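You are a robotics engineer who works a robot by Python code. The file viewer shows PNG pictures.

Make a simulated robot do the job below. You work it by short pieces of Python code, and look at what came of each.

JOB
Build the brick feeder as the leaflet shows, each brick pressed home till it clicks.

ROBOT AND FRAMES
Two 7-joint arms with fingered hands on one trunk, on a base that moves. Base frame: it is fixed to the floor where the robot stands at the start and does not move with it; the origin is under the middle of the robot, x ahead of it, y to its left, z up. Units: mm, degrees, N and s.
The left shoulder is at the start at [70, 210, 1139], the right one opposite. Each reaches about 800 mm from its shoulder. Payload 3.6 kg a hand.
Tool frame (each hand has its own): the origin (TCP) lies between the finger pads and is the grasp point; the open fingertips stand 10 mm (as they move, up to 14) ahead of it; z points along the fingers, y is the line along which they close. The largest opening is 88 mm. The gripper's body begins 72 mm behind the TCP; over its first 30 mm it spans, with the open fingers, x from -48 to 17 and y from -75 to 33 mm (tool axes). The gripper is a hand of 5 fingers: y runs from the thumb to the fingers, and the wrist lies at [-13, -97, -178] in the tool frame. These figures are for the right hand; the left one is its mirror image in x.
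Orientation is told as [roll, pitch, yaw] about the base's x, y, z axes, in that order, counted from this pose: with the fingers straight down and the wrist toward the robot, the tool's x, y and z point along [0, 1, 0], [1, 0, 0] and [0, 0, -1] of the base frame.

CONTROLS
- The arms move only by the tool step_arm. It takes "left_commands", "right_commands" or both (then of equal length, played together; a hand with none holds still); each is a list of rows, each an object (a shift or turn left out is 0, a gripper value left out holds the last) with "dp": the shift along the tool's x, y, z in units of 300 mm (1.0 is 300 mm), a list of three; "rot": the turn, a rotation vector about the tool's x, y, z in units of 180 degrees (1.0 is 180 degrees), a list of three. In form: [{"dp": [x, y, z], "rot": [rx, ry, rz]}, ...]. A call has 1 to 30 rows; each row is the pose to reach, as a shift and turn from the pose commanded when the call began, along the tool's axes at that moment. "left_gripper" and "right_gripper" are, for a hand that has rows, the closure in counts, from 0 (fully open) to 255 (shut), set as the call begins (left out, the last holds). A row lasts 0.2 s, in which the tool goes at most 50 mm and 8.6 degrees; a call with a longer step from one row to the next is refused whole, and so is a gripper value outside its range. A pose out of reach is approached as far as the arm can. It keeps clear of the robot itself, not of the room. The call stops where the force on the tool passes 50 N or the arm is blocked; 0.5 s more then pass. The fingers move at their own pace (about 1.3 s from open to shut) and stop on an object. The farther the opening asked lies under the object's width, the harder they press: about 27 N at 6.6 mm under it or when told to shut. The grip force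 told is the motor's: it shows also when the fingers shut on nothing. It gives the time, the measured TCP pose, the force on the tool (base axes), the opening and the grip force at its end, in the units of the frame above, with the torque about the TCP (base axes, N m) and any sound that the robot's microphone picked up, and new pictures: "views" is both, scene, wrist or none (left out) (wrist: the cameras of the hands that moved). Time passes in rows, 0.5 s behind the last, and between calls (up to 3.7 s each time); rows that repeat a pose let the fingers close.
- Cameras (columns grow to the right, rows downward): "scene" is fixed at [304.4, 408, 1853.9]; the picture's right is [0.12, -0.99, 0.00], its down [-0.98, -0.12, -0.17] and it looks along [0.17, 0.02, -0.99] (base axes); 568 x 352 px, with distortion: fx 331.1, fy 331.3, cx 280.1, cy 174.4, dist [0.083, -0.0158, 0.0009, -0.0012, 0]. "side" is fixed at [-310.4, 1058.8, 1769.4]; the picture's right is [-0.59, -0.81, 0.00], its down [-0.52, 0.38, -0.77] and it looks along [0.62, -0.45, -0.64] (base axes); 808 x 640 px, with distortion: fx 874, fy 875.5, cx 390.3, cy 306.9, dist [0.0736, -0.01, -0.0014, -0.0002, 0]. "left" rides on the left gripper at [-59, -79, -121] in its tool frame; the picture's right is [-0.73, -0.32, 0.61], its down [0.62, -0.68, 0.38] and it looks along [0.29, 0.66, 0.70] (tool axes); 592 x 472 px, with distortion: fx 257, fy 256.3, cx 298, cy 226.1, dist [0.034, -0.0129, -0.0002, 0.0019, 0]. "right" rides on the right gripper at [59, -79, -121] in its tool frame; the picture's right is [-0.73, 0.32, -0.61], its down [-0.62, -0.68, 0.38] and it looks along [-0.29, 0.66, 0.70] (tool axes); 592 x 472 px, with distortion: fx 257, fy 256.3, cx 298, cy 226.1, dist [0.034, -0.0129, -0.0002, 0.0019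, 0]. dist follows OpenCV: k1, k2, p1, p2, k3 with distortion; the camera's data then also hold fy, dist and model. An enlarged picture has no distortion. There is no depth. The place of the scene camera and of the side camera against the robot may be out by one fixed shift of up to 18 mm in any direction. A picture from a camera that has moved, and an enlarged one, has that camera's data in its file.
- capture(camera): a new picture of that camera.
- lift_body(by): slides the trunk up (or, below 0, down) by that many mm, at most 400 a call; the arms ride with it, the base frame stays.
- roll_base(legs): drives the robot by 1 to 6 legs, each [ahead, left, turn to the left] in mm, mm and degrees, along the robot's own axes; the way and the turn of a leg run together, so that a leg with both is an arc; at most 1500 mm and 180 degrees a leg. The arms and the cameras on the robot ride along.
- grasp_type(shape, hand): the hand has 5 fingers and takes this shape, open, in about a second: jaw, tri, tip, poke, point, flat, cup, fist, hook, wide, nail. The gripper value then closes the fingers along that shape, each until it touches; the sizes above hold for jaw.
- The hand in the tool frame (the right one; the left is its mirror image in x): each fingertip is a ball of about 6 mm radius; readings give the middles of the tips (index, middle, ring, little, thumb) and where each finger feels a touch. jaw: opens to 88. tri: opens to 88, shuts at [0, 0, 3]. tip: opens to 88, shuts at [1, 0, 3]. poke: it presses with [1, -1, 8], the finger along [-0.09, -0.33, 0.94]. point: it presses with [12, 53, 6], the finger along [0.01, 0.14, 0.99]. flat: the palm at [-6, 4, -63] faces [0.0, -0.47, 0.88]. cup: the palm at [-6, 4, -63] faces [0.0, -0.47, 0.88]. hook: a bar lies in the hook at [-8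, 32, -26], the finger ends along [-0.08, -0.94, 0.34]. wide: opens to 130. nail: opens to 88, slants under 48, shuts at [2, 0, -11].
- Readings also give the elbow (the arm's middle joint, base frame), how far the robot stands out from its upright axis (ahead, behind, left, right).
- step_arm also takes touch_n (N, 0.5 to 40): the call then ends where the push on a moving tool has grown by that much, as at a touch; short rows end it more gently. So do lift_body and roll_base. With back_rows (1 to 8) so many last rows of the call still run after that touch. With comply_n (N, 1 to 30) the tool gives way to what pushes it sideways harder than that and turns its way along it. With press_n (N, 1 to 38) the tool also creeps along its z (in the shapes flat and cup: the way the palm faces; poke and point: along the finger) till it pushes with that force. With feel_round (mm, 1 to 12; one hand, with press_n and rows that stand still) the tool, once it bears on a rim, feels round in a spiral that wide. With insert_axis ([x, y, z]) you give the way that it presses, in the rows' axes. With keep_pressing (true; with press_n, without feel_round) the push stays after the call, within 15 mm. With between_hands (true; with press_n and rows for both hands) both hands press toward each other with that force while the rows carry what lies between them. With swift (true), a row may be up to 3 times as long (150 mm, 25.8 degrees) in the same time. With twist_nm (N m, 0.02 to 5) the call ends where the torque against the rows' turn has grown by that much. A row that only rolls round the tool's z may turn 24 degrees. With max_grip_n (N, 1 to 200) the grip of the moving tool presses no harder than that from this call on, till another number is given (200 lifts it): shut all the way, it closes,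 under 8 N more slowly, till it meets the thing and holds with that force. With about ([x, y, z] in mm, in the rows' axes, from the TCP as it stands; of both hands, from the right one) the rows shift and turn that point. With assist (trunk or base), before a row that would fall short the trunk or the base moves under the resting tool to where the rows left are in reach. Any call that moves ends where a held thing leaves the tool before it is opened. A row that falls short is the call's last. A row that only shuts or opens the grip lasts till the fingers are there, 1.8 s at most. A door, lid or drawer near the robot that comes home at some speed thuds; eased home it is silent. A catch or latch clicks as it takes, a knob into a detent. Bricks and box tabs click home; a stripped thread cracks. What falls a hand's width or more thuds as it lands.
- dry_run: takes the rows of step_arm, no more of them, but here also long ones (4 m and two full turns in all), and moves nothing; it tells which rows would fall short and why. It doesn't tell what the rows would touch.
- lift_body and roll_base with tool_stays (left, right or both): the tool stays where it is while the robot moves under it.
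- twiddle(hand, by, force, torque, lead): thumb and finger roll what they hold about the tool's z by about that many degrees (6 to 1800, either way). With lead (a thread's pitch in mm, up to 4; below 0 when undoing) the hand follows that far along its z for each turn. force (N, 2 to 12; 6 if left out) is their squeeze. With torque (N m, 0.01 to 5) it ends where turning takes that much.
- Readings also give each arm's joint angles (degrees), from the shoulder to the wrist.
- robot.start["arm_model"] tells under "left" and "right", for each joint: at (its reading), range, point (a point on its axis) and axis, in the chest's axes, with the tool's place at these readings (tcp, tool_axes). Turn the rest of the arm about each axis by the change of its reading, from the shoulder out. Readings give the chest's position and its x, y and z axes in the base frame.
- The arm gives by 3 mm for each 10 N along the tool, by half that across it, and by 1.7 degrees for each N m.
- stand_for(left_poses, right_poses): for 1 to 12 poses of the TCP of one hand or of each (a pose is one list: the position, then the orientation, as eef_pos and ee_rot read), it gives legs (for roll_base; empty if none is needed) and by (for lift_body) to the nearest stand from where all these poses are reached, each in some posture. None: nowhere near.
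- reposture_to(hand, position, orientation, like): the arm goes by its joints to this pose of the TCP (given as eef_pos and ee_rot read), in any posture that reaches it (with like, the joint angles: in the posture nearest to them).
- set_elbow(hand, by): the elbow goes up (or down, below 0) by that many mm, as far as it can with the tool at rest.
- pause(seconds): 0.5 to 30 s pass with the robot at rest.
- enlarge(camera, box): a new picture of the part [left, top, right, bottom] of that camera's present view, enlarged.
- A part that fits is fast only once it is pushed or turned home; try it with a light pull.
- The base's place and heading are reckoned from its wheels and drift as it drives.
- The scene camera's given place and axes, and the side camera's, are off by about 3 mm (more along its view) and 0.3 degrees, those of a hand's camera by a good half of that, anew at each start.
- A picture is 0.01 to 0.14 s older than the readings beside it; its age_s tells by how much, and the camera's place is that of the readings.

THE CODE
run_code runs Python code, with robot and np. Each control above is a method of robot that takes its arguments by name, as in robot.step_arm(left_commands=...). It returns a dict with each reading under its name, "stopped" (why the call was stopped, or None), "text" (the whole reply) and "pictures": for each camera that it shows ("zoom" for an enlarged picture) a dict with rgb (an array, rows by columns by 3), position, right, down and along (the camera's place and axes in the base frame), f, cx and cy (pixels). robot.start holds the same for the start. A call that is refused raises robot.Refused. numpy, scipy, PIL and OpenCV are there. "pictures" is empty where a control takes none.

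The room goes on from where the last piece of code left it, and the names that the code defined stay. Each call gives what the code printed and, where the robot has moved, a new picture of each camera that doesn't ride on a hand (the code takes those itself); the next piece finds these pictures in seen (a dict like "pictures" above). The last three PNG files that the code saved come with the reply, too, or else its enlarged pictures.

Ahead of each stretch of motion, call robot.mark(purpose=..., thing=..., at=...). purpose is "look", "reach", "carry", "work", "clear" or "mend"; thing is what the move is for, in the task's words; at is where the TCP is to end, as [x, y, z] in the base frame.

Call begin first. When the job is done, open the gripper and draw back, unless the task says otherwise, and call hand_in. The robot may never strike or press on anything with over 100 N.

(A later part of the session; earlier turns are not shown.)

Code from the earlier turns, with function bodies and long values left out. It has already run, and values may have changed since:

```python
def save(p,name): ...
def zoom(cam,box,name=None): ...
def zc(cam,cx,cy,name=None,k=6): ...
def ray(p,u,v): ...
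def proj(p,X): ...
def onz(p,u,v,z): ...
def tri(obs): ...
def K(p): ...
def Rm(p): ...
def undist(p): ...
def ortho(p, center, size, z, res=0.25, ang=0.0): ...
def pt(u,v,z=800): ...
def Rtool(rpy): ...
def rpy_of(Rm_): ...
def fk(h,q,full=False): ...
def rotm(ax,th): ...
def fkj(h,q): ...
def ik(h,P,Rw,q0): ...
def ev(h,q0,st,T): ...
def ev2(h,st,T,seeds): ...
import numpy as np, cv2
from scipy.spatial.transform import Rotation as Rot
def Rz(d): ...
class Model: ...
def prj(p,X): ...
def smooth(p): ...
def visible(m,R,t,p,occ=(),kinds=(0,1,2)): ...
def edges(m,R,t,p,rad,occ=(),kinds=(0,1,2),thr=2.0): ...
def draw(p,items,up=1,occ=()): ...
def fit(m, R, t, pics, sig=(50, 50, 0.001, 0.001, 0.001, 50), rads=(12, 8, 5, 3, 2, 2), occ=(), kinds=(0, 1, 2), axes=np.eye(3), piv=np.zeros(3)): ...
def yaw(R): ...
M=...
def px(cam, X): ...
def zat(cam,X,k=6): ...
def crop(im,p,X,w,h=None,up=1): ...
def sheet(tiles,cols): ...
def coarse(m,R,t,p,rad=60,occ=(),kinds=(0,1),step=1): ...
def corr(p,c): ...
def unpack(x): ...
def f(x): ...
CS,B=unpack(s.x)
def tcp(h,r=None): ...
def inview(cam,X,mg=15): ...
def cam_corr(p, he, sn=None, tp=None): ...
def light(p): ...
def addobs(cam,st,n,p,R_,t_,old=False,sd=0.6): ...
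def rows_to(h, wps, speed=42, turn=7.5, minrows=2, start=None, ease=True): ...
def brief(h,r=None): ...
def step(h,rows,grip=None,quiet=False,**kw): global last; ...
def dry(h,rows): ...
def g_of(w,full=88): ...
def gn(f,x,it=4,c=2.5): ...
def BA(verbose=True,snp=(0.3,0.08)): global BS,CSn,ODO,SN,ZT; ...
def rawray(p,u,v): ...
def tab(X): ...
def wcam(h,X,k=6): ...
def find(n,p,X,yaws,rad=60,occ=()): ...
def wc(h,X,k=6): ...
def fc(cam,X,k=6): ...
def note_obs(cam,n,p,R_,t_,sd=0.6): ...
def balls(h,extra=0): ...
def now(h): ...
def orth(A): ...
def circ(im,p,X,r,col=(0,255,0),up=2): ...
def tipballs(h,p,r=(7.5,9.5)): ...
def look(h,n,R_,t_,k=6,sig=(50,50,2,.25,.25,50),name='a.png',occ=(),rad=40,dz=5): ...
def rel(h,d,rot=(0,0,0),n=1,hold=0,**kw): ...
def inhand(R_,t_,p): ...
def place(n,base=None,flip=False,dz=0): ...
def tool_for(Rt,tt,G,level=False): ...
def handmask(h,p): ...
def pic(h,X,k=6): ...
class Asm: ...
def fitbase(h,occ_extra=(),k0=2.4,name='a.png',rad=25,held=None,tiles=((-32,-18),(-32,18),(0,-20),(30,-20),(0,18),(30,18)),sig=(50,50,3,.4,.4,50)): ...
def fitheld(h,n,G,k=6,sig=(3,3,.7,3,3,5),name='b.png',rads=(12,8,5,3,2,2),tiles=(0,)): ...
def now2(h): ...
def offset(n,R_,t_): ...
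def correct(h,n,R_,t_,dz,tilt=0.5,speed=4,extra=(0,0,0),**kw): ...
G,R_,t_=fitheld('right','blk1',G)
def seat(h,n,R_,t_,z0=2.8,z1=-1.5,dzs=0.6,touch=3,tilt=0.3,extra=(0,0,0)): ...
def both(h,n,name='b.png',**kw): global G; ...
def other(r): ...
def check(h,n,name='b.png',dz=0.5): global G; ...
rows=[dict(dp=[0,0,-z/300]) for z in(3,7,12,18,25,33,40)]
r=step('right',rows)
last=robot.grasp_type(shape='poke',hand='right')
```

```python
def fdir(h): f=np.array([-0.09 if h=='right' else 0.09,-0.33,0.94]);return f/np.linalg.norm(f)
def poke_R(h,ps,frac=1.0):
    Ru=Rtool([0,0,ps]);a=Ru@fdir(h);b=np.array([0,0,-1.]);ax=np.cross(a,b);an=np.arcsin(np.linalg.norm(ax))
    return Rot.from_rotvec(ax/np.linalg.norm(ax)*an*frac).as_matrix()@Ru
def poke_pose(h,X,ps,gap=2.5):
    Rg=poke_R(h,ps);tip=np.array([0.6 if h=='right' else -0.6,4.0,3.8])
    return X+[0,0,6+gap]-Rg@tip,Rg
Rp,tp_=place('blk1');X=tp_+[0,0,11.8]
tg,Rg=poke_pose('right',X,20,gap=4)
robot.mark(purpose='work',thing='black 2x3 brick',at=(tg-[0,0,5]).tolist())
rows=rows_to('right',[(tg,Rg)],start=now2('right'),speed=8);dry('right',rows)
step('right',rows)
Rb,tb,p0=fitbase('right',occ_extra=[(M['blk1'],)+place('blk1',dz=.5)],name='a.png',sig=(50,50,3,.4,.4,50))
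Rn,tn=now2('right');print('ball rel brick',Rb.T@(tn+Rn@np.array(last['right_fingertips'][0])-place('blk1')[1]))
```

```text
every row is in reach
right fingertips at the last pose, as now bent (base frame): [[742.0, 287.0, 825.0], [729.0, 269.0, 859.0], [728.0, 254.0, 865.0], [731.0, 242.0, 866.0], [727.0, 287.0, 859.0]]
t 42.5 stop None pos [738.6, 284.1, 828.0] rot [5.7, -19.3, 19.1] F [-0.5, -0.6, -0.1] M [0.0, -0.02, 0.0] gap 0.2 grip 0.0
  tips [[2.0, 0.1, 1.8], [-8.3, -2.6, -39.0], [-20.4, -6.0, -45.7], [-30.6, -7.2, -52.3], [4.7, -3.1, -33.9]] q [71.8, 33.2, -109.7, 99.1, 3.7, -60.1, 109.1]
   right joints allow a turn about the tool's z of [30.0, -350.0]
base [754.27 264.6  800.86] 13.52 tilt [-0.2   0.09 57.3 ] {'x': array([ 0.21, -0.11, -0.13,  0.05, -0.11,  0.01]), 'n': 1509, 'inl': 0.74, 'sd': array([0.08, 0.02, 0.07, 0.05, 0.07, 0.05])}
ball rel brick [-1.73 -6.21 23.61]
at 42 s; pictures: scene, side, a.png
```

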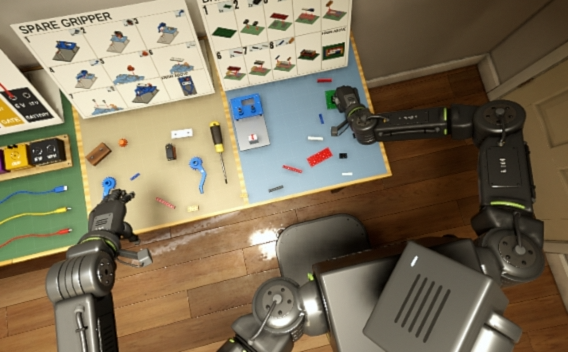

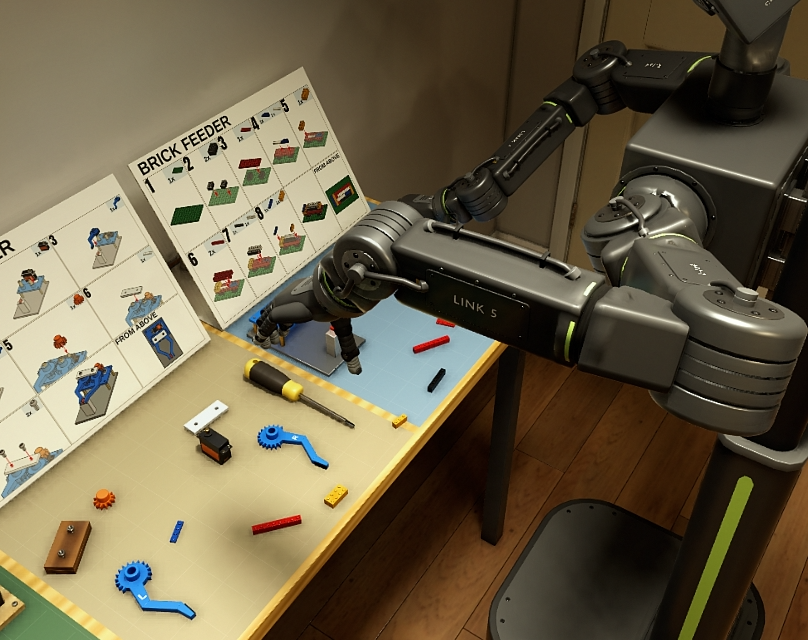

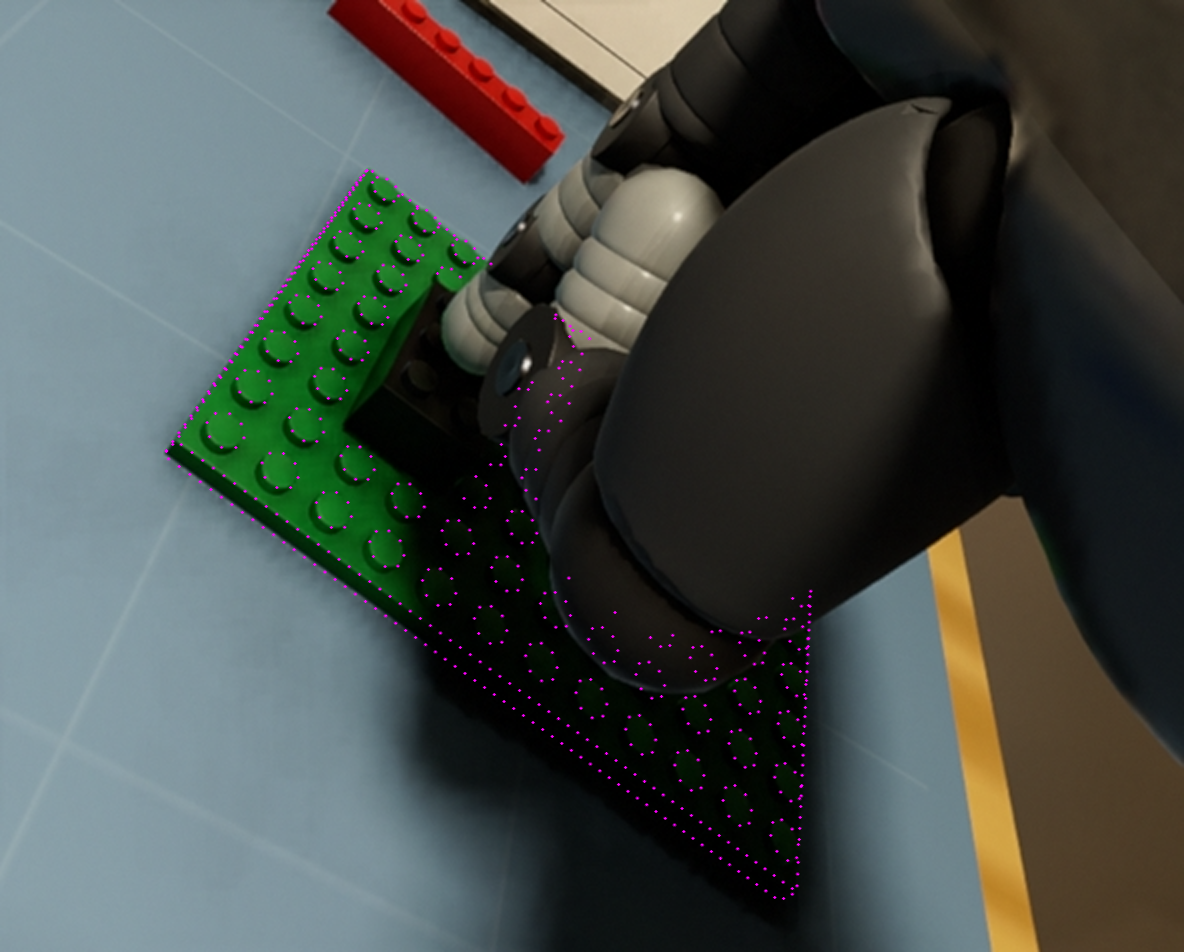

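```python
POKE=np.array([2.0,0.1,1.8])
def poke_pose(h,X,ps,gap=2.5,frac=1.0):
    Rg=poke_R(h,ps,frac);tip=POKE*[1 if h=='right' else -1,1,1]
    return X+[0,0,6+gap]-Rg@tip,Rg
def poke_at(h,X,force=30,n=7,gap=1.5):
    Rn,tn=now2(h);tip=np.array(last[h+'_fingertips'][0]);d=X+[0,0,6+gap]-(tn+Rn@tip)
    step(h,rows_to(h,[(tn+d,Rn)],start=(Rn,tn),speed=6),quiet=True)
    r=rel(h,[0,0,0],n=n,press_n=force);other(r);return r
poke_at('right',place('blk1')[1]+[0,0,11.8])
save(pic('right',place('blk1')[1]+[0,0,5],4),'a.png')
```

```text
t 45.2 stop None pos [743.8, 284.2, 817.9] rot [6.0, -20.1, 18.8] F [-1.3, -1.9, 30.6] M [0.07, -0.1, -0.02] gap 0.2 grip 0.1
  tips [[2.0, 0.1, 1.8], [-8.3, -2.6, -39.0], [-20.4, -6.0, -45.7], [-30.6, -7.2, -52.3], [4.7, -3.1, -33.9]] q [69.7, 32.6, -108.9, 95.5, 1.4, -57.9, 109.9]
   left_mean force [-0.08, 0.04, -0.02]
   right_mean force [-0.39, -1.6, 19.85]
   right_touch [[0.9, 0.9, 6.2], None, None, None, None]
   right joints allow a turn about the tool's z of [90.0, -350.0]
   heard click
['heard: click']
at 45 s; pictures: scene, side, a.png
```

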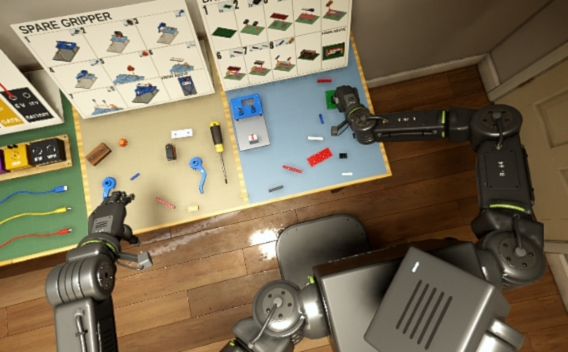

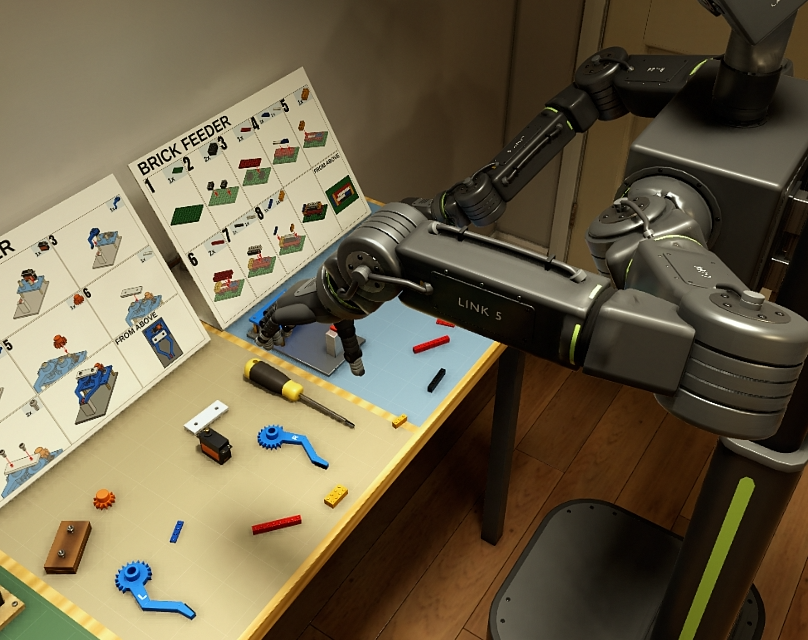

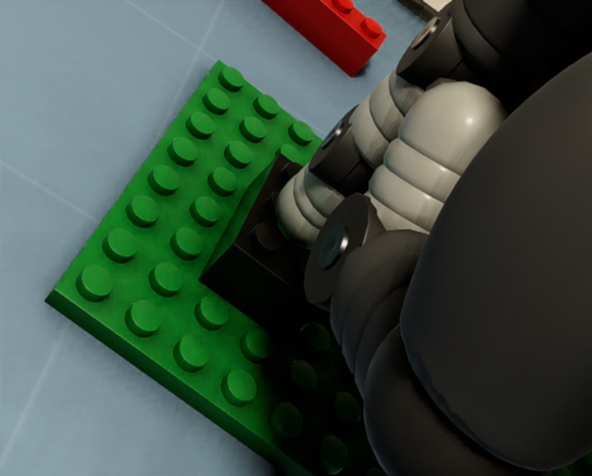

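```python
DONE=['blk1'];A=Asm(DONE)
def cmdpose(h):
    Rn,tn=now2(h);F=np.array(last[h+'_wrist_force']);F=F if np.linalg.norm(F)>2.5 else 0*F
    return Rn,tn-F*[0.15,0.15,0.35]
def travel(h,tg,Rg,up=35,arc=None,grip=None,check=True,speed=42,**kw):
    Rn,tn=cmdpose(h);zc_=arc if arc is not None else max(tn[2]+up,tg[2]+5)
    w1=np.array([tn[0],tn[1],now2(h)[1][2]+up*.6]);d=(tg-tn)*[1,1,0]
    def sl(s_): return Rot.from_rotvec(Rot.from_matrix(Rg@Rn.T).as_rotvec()*s_).as_matrix()@Rn
    wps=[(w1,Rn),(np.r_[(tn+.2*d)[:2],zc_],sl(.2)),(np.r_[(tn+.85*d)[:2],zc_],sl(.87)),(tg,Rg)]
    rows=rows_to(h,wps,start=(Rn,tn),speed=speed)
    first=np.array(rows[0]['dp'])
    rows=[dict(dp=(Rn.T@[0,0,min(8,np.linalg.norm(first)*150)]/300).tolist(),rot=[0,0,0])]+rows
    if check:
        d_=robot.dry_run(**{h+'_commands':rows})['text']
        if not d_.startswith('every row'): print(d_);raise RuntimeError('out of reach')
    print(len(rows),'rows');return step(h,rows,grip=grip,**kw)
ps_=yaw(B['blk2'][0])+180;print(ps_)
robot.mark(purpose='reach',thing='second black 2x3 brick',at=(B['blk2'][1]+[0,0,11]).tolist())
travel('right',B['blk2'][1]+[0,0,40],Rtool([0,0,ps_]),up=45)
last=robot.grasp_type(shape='tip',hand='right');brief('right')
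R_,t_,p=look('right','blk2',*B['blk2'],k=5,rad=60)
save(robot.capture(camera='right')['pictures']['right'],'b.png')
```

```text
98.91718498699429
14 rows
t 48.5 stop None pos [561.7, 238.6, 837.9] rot [0.5, 0.2, 98.5] F [-0.3, 0.5, 0.1] M [0.02, -0.02, -0.02] gap 0.2 grip 0.1
  tips [[2.0, -0.2, 3.1], [-8.3, -2.6, -39.0], [-20.4, -6.0, -45.7], [-30.6, -7.2, -52.3], [4.7, -2.1, -33.7]] q [105.7, 30.0, -146.8, 116.6, 38.9, -5.2, 46.1]
   right joints allow a turn about the tool's z of [70.0, 0.0]
t 49.4 stop None pos [561.8, 238.9, 837.9] rot [0.6, 0.3, 98.4] F [-1.4, -0.3, 0.0] M [0.0, 0.0, 0.0] gap 79.9 grip 0.0
  tips [[-0.2, 47.1, 2.3], [-8.3, -2.6, -39.0], [-20.4, -6.0, -45.7], [-30.1, -5.9, -52.3], [0.4, -46.6, 1.7]] q [105.8, 29.9, -146.8, 116.5, 38.9, -5.1, 46.2]
blk2 [562.8  236.99 799.83] -80.92 {'x': array([-0.3 , -0.27,  0.71,  0.  ,  0.06,  0.16]), 'n': 187, 'inl': 0.74, 'sd': array([0.16, 0.31, 0.52, 0.23, 0.24, 0.27])}
  tool [562.67 238.25 838.88] [ 0.68  0.31 98.53] in tool [-0.41 -1.06 39.06] rel yaw -179.45
at 50 s; pictures: scene, side, a.png, b.png
```

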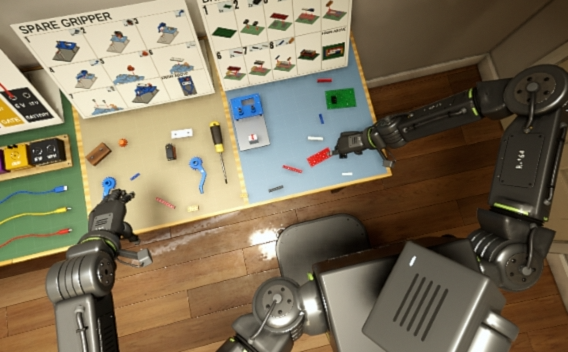

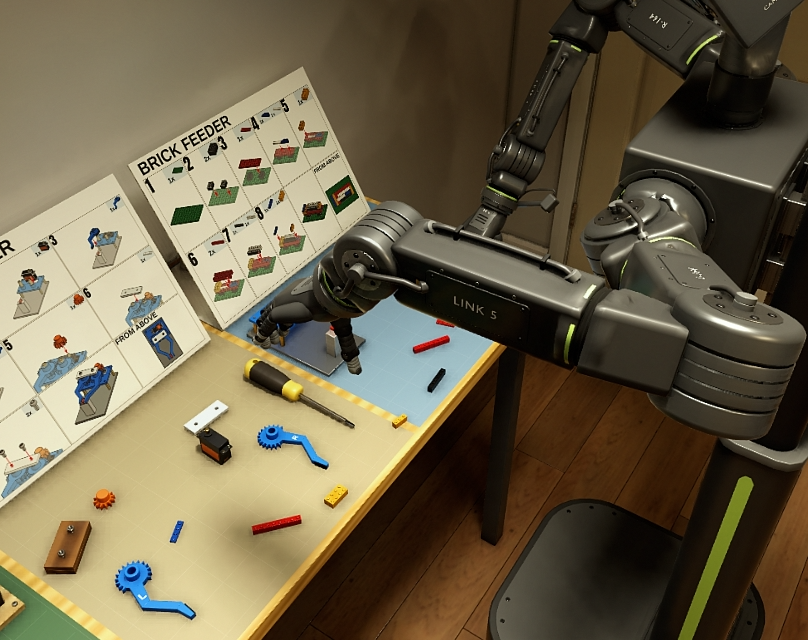

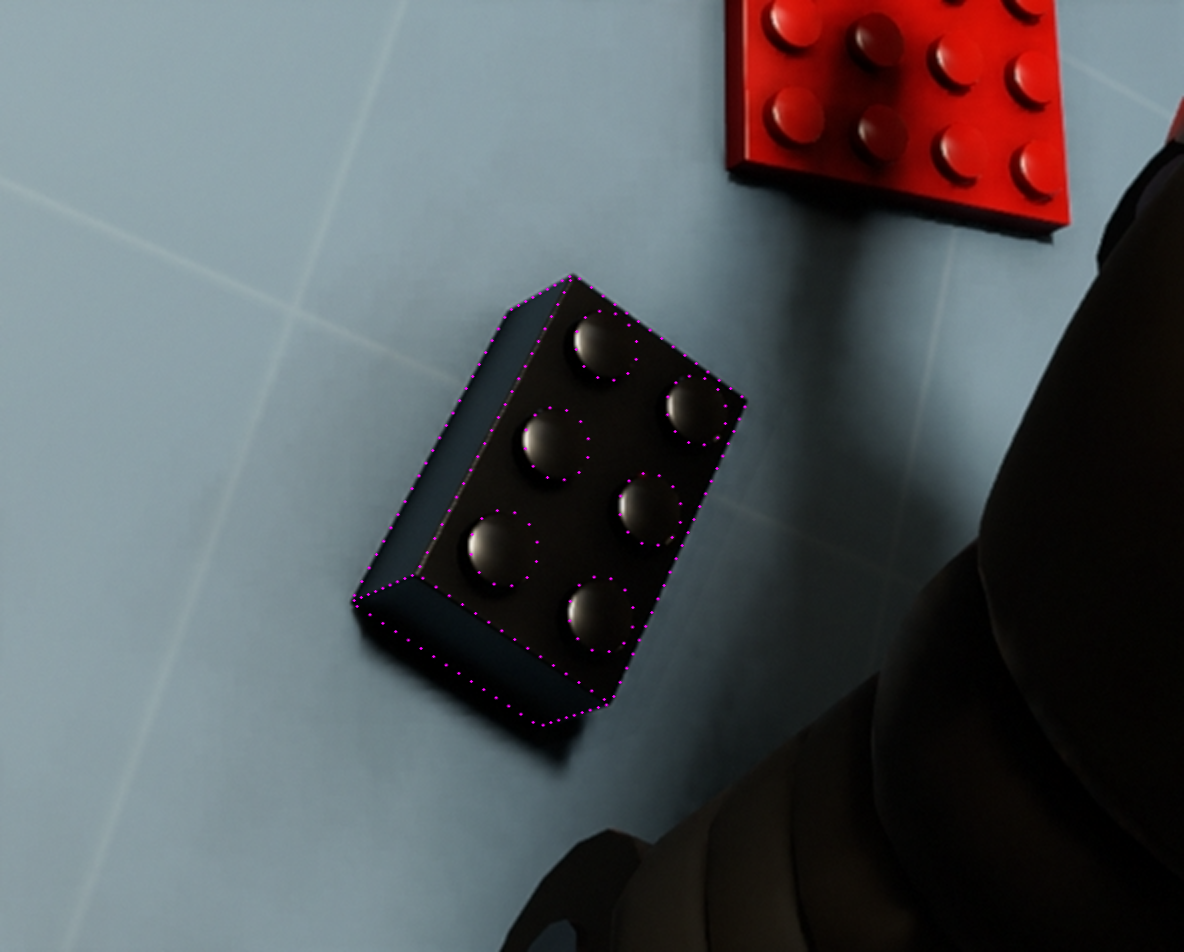

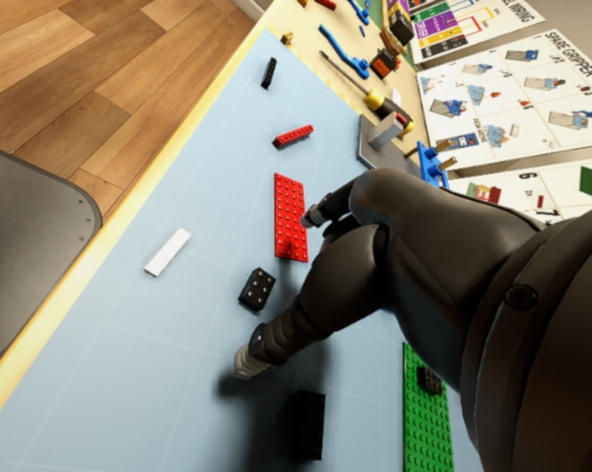

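```python
def grasp_yaw(R_,psn,ends):
    a=yaw(R_)+(0 if ends else 90);return psn+((a-psn+90)%180-90)
def descend(h,n,R_,t_,ends,w,gz=11.2,gx=0.3,gy=-0.3,speed=6,along=0,**kw):
    Rn,tn=now2(h);Rg=Rtool([0,0,grasp_yaw(R_,rpy_of(Rn)[2],ends)])
    tg=t_+R_@np.array([along,0,0.])-Rg@np.array([gx*(1 if h=='right' else -1),gy,gz])
    rows=rows_to(h,[(tg+[0,0,min(14,(tn[2]-tg[2])*.6)],Rg),(tg,Rg)],start=(Rn,tn),speed=speed,turn=4)
    d_=robot.dry_run(**{h+'_commands':rows})['text']
    if not d_.startswith('every row'): print(d_);raise RuntimeError('out of reach')
    return step(h,rows,grip=g_of(w),**kw)
descend('right','blk2',R_,t_,True,32)
R_,t_,p=look('right','blk2',R_,t_,k=5)
```

```text
t 51.5 stop None pos [563.4, 238.5, 810.4] rot [-0.1, -0.1, 99.1] F [-0.1, -0.6, 0.3] M [0.02, -0.01, -0.01] gap 32.4 grip 0.2
  tips [[0.6, 22.1, 2.9], [-8.2, -2.4, -39.4], [-20.4, -6.0, -45.7], [-31.2, -5.4, -51.9], [0.1, -23.1, 2.7]] q [99.5, 31.2, -144.3, 113.4, 35.8, -6.3, 44.2]
   right joints allow a turn about the tool's z of [70.0, 0.0]
blk2 [562.52 239.16 799.78] -80.73 {'x': array([ 0.11,  0.14, -0.05,  0.05,  0.04,  0.2 ]), 'n': 180, 'inl': 0.7, 'sd': array([0.17, 0.39, 0.52, 0.23, 0.23, 0.27])}
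  tool [564.1  239.64 811.86] [-0.27 -0.06 99.28] in tool [ 1.69 -0.24 12.08] rel yaw -180.01
at 52 s; pictures: scene, side, a.png
```

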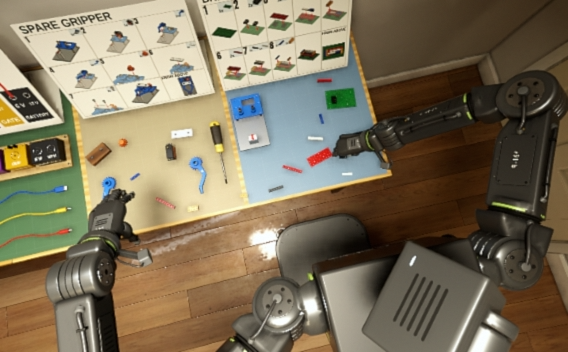

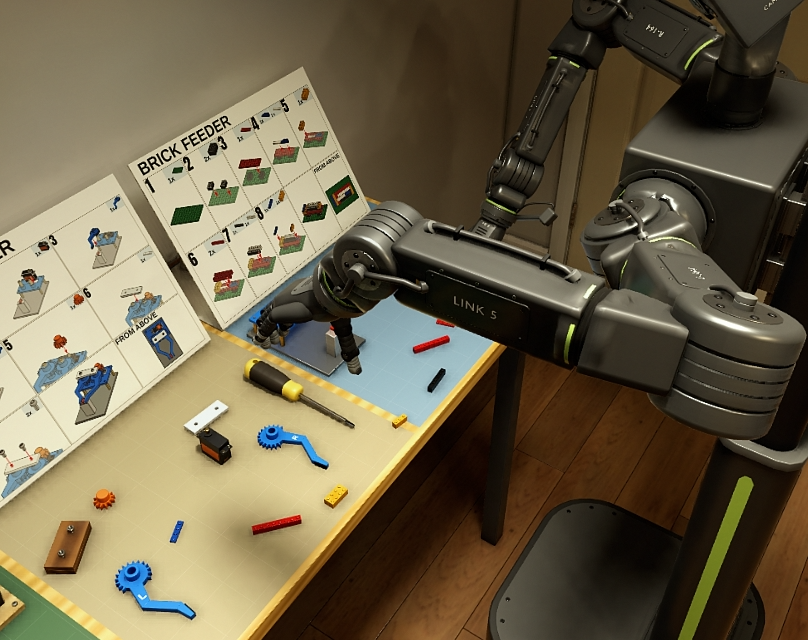

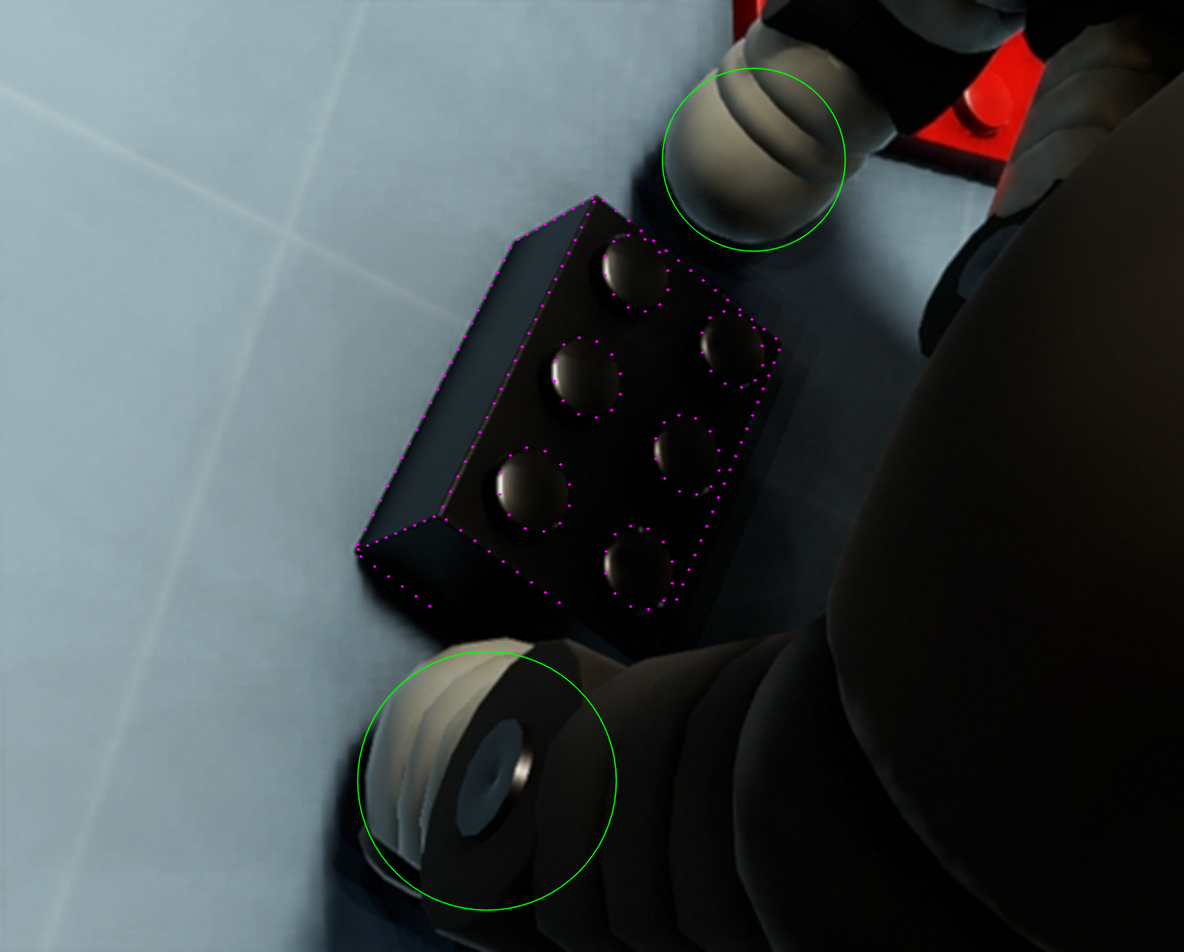

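```python
def grab(h,n,R_,t_,p,gz=11.2,gx=0.3,gy=-0.3,force=10,along=0,tol=0.6,k=5):
    global G
    Rn,tn=p['tool'];e=Rn.T@(t_+R_@np.array([along,0,0.])-tn)-[gx*(1 if h=='right' else -1),gy,gz]
    if abs(e[2])>tol or abs(e[0])>1.5 or abs(e[1])>1.5: rel(h,e,n=1,quiet=True)
    rel(h,[0,0,0],n=1,grip=255,max_grip_n=force)
    R_,t_,p=look(h,n,R_,t_,k=k,sig=(50,50,1,2,2,50),rad=25);G=inhand(R_,t_,p);return R_,t_,p
def carry(h,n,dz=9,up=35,flip=None,near=None):
    Rn,tn=now2(h);c=[]
    for fl in(0,1):
        Rt,tt=place(n,flip=fl,dz=dz);Rg,tg=tool_for(Rt,tt,G,True);c.append((abs((rpy_of(Rg)[2]-near+180)%360-180),fl,Rg,tg))
    _,fl,Rg,tg=min(c,key=lambda v:v[0]) if flip is None else c[flip];print('to',tg,rpy_of(Rg),'flip',fl)
    robot.mark(purpose='carry',thing=NAME[n],at=(tg-[0,0,dz]).tolist())
    return travel(h,tg,Rg,up=up,arc=max(tg[2]+14,tn[2]+up),speed=36)
NAME=dict(blk1='black 2x3 brick',blk2='second black 2x3 brick',red='red 4x10 plate',slope='blue slope brick',tile='white 1x4 tile',y24='yellow 2x4 brick',r8a='red 1x8 brick',r8b='red 1x8 brick',b6='black 1x6 brick',w6='white 1x6 brick',bpl='blue 1x4 plate',y3='yellow 1x3 brick')
R_,t_,p=grab('right','blk2',R_,t_,p)
# the plate is in the scene camera's view now
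pS=fc('scene',B['base'][1]);tb,s_=coarse(A,*B['base'],pS,rad=15);Rb,tb,inf=fit(A,B['base'][0],tb,[pS],rads=(4,3,2,2),kinds=(0,1));print(tb,yaw(Rb)+90,inf)
```

```text
t 52.9 stop None pos [562.7, 238.0, 810.3] rot [-0.1, 0.0, 99.1] F [-0.3, -0.2, 2.5] M [-0.01, 0.0, -0.02] gap 20.4 grip 4.2
  tips [[0.1, 16.9, 4.1], [-8.2, -2.4, -39.4], [-20.4, -6.0, -45.7], [-31.2, -5.4, -51.9], [0.0, -16.8, 3.1]] q [99.3, 31.2, -144.1, 113.5, 35.8, -6.5, 44.2]
   left_mean force [0.25, -0.12, 0.34]
   right_mean force [0.38, -0.28, 2.14]
   right_touch [[2.1, 16.7, 8.3], None, None, None, [2.1, -16.4, 8.6]]
   right joints allow a turn about the tool's z of [70.0, 0.0]
blk2 [562.22 239.46 799.  ] -80.74 {'x': array([ 0.21,  0.6 , -0.77, -0.42,  0.82, -0.01]), 'n': 139, 'inl': 0.76, 'sd': array([0.21, 0.56, 0.66, 0.85, 0.52, 0.33])}
  tool [563.15 238.1  810.48] [-0.26 -0.01 99.1 ] in tool [ 0.76  1.48 11.48] rel yaw -179.84
[753.17 266.02 800.86] 13.168497138813336 {'x': array([-0.36, -0.17, -0.  ,  0.  ,  0.  , -0.36]), 'n': 458, 'inl': 0.83, 'sd': array([0.12, 0.11, 0.  , 0.  , 0.  , 0.21])}
at 53 s; pictures: scene, side, a.png
```

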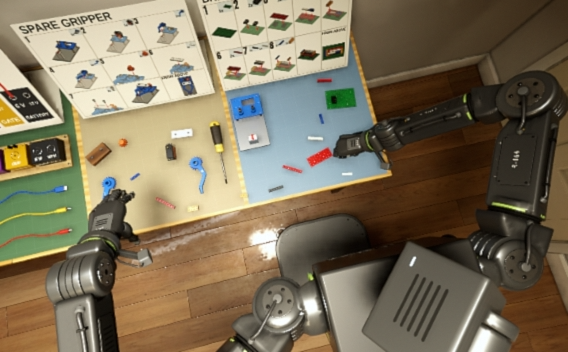

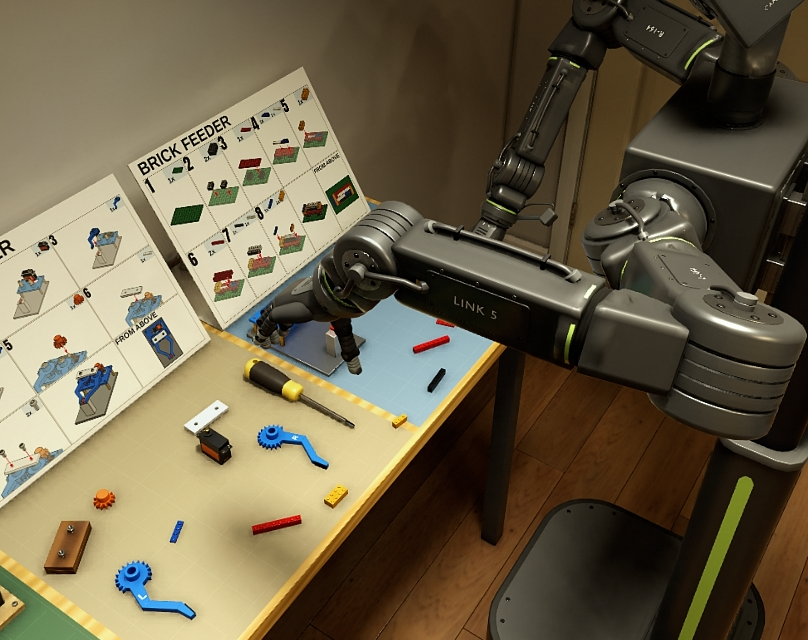

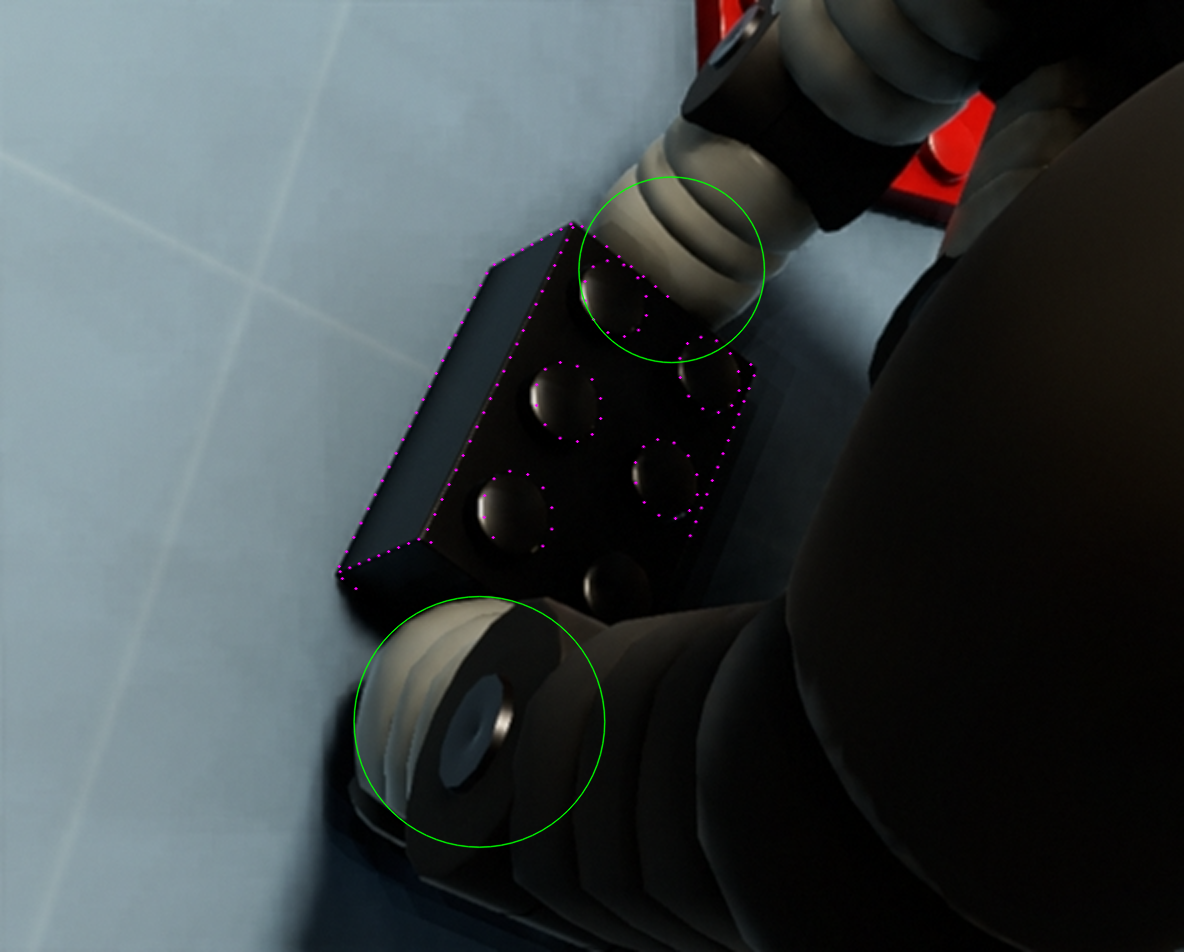

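```python
G=(G[0],np.array([1.44,0.4,10.1]))
carry('right','blk2',near=15)
Rb,tb,p0=fitbase('right',held=('blk2',G))
G,R_,t_=fitheld('right','blk2',G,sig=(3,.4,1.5,2,3,5));offset('blk2',R_,t_)
```

```text
to [755.89 238.86 823.21] [ 0.    0.   13.36] flip 1
15 rows
t 56.4 stop None pos [753.8, 240.5, 821.3] rot [0.1, 0.5, 13.5] F [-0.3, 0.2, -0.8] M [-0.01, 0.01, -0.01] gap 19.6 grip 10.1
  tips [[0.2, 16.6, 3.5], [-7.9, -2.5, -49.8], [-20.9, -5.4, -55.4], [-31.1, -4.1, -59.0], [-1.1, -14.1, 1.7]] q [80.7, 33.3, -112.0, 92.9, 38.2, -57.6, 91.9]
   right_touch [[0.2, 12.0, 3.4], None, None, None, [-0.3, -11.5, 1.7]]
   right joints allow a turn about the tool's z of [90.0, -40.0]
base [754.12 263.51 799.33] 13.48 tilt [ 0.    0.03 57.3 ] {'x': array([-0.03, -0.05,  0.11,  0.07,  0.15,  0.  ]), 'n': 2396, 'inl': 0.72, 'sd': array([0.04, 0.02, 0.07, 0.07, 0.06, 0.04])}
blk2 in hand [1.1  0.65 9.58] tilt in tool [  0.27   1.02 -57.29] {'x': array([-0.17,  0.34, -0.52,  0.8 , -1.5 ,  0.72]), 'n': 143, 'inl': 0.85, 'sd': array([0.19, 0.31, 0.45, 0.58, 0.43, 0.24])}
blk2 off place (i,j,z) mm [-2.53 -0.71  8.87] turn [-1.61 -0.17 -0.57]
at 56 s; pictures: scene, side, a.png, b.png
```

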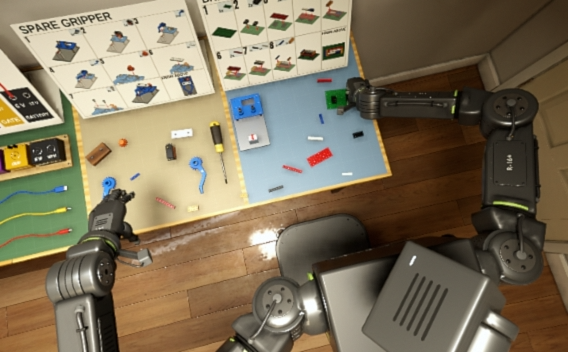

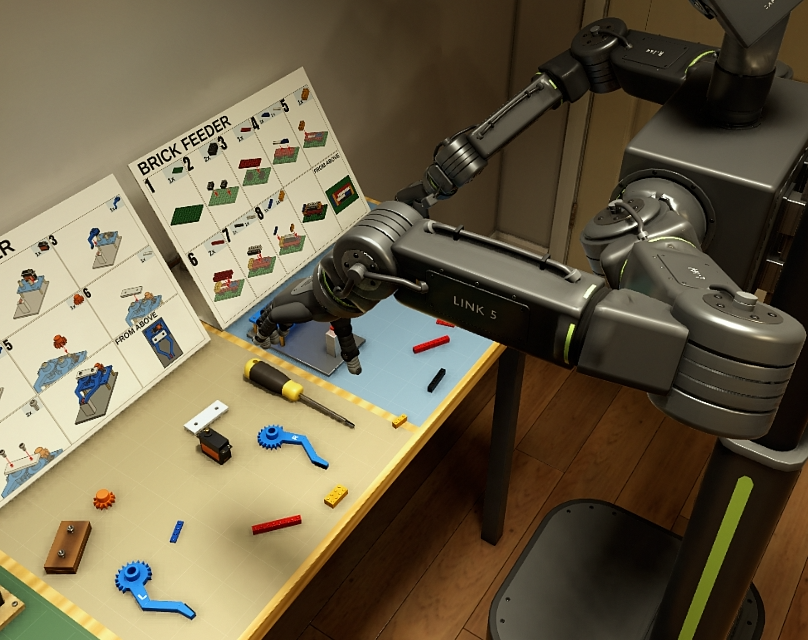

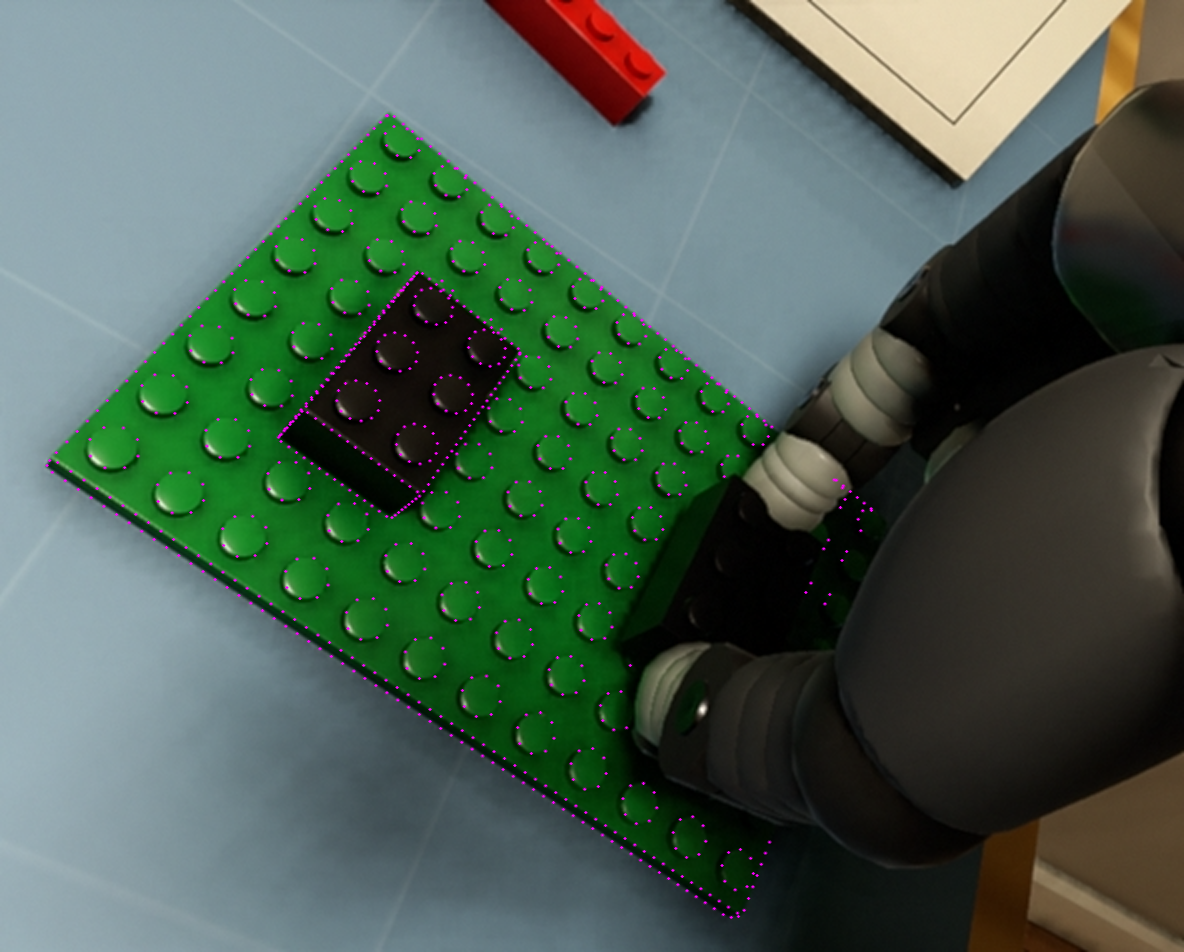

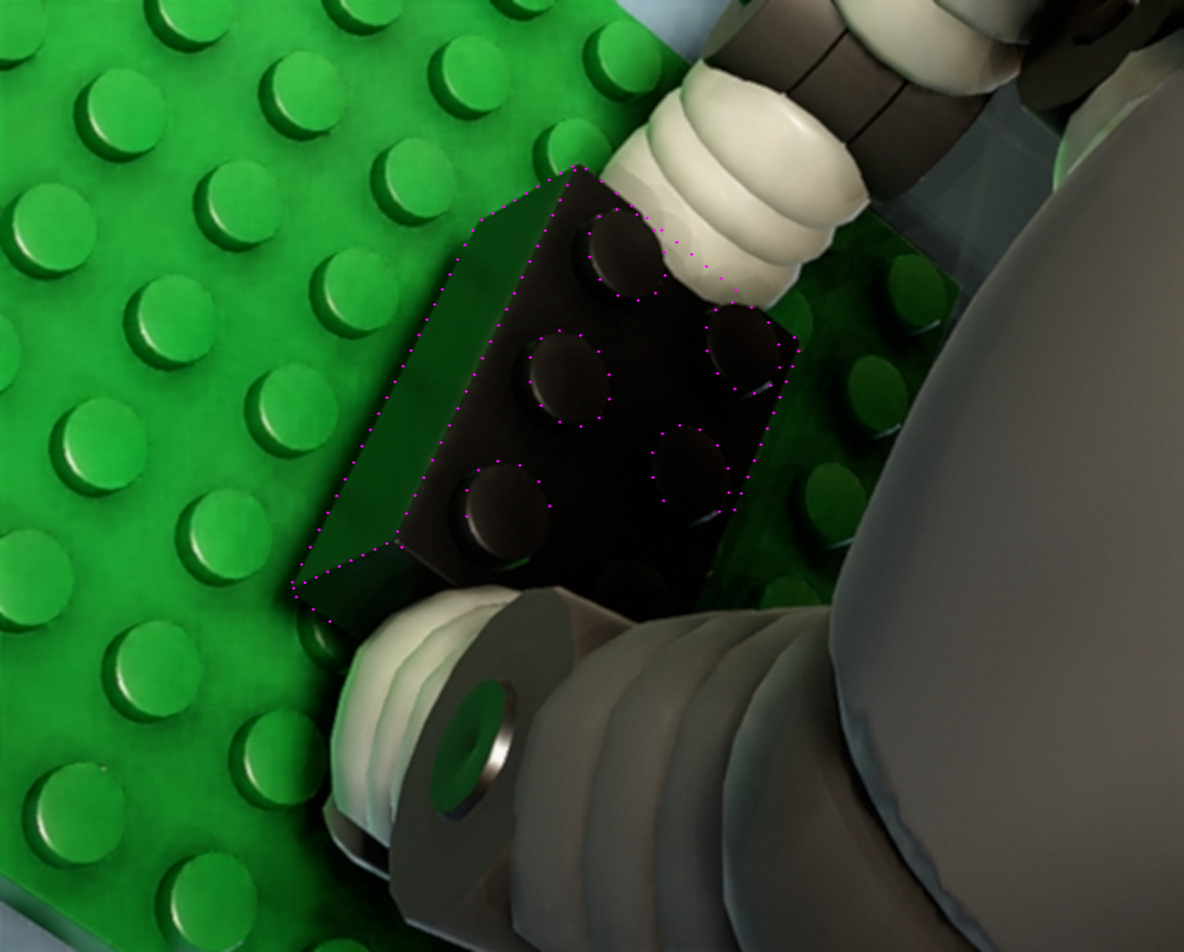

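```python
correct('right','blk2',R_,t_,4.0,quiet=True)
R_,t_=both('right','blk2',sig=(3,.4,.5,2,3,5))
robot.mark(purpose='work',thing=NAME['blk2'],at=(now2('right')[1]-[0,0,4]).tolist())
seat('right','blk2',R_,t_,z0=3.2,z1=-2,touch=5)
R_,t_=both('right','blk2',sig=(3,.4,.5,2,3,5))
```

```text
blk2 off place (i,j,z) mm [-2.53 -0.71  8.87] turn [-1.61 -0.17 -0.57]
base [754.04 264.32 800.71] 13.53 tilt [-0.08  0.04 57.3 ] {'x': array([-0.01, -0.05,  0.1 ,  0.02,  0.08, -0.02]), 'n': 2342, 'inl': 0.74, 'sd': array([0.04, 0.02, 0.07, 0.07, 0.06, 0.04])}
blk2 in hand [1.03 0.76 9.71] tilt in tool [  0.37   1.1  -57.29] {'x': array([-0.06,  0.12,  0.12,  0.08, -0.1 ,  0.01]), 'n': 140, 'inl': 0.86, 'sd': array([0.14, 0.24, 0.34, 0.59, 0.42, 0.24])}
blk2 off place (i,j,z) mm [-0.28 -0.15  4.63] turn [-0.69 -0.52  0.02]
blk2 off place (i,j,z) mm [-0.28 -0.15  4.63] turn [-0.69 -0.52  0.02]
t 59.5 stop stopped in row 8 (right hand): the force on the tool changed by as much as was asked; the commanded pose now lies on the row's line, as far along as the tool got pos [755.8, 238.1, 814.5] rot [0.1, -0.9, 14.1] F [-0.5, 1.5, 2.0] M [-0.02, 0.05, -0.01] gap 19.1 grip 10.7
  tips [[0.2, 16.6, 3.5], [-7.9, -2.5, -49.8], [-21.0, -4.2, -54.3], [-31.3, -3.8, -60.1], [-2.3, -15.1, 1.5]] q [79.5, 33.7, -112.1, 92.7, 35.1, -56.8, 93.0]
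   right_touch [[0.0, 13.6, 2.5], None, None, None, [-2.5, -11.6, 4.1]]
   right joints allow a turn about the tool's z of [90.0, -40.0]
   stopped in row 8 (right hand) the force on the tool changed by as much as was asked; the commanded pose now lies on the row's line, as far along as the tool got
base [753.3  264.19 800.82] 13.57 tilt [-0.08  0.05 57.3 ] {'x': array([-0.05, -0.07,  0.17,  0.01,  0.12, -0.  ]), 'n': 2296, 'inl': 0.74, 'sd': array([0.04, 0.02, 0.07, 0.06, 0.06, 0.04])}
blk2 in hand [0.47 0.6  9.6 ] tilt in tool [ -0.74   1.47 -57.28] {'x': array([-0.69, -0.11, -0.11,  0.36,  1.18, -3.12]), 'n': 145, 'inl': 0.8, 'sd': array([0.15, 0.23, 0.33, 0.58, 0.45, 0.28])}
blk2 off place (i,j,z) mm [0.6  0.32 1.63] turn [-0.64  0.88  3.13]
at 60 s; pictures: scene, side, b.png
```

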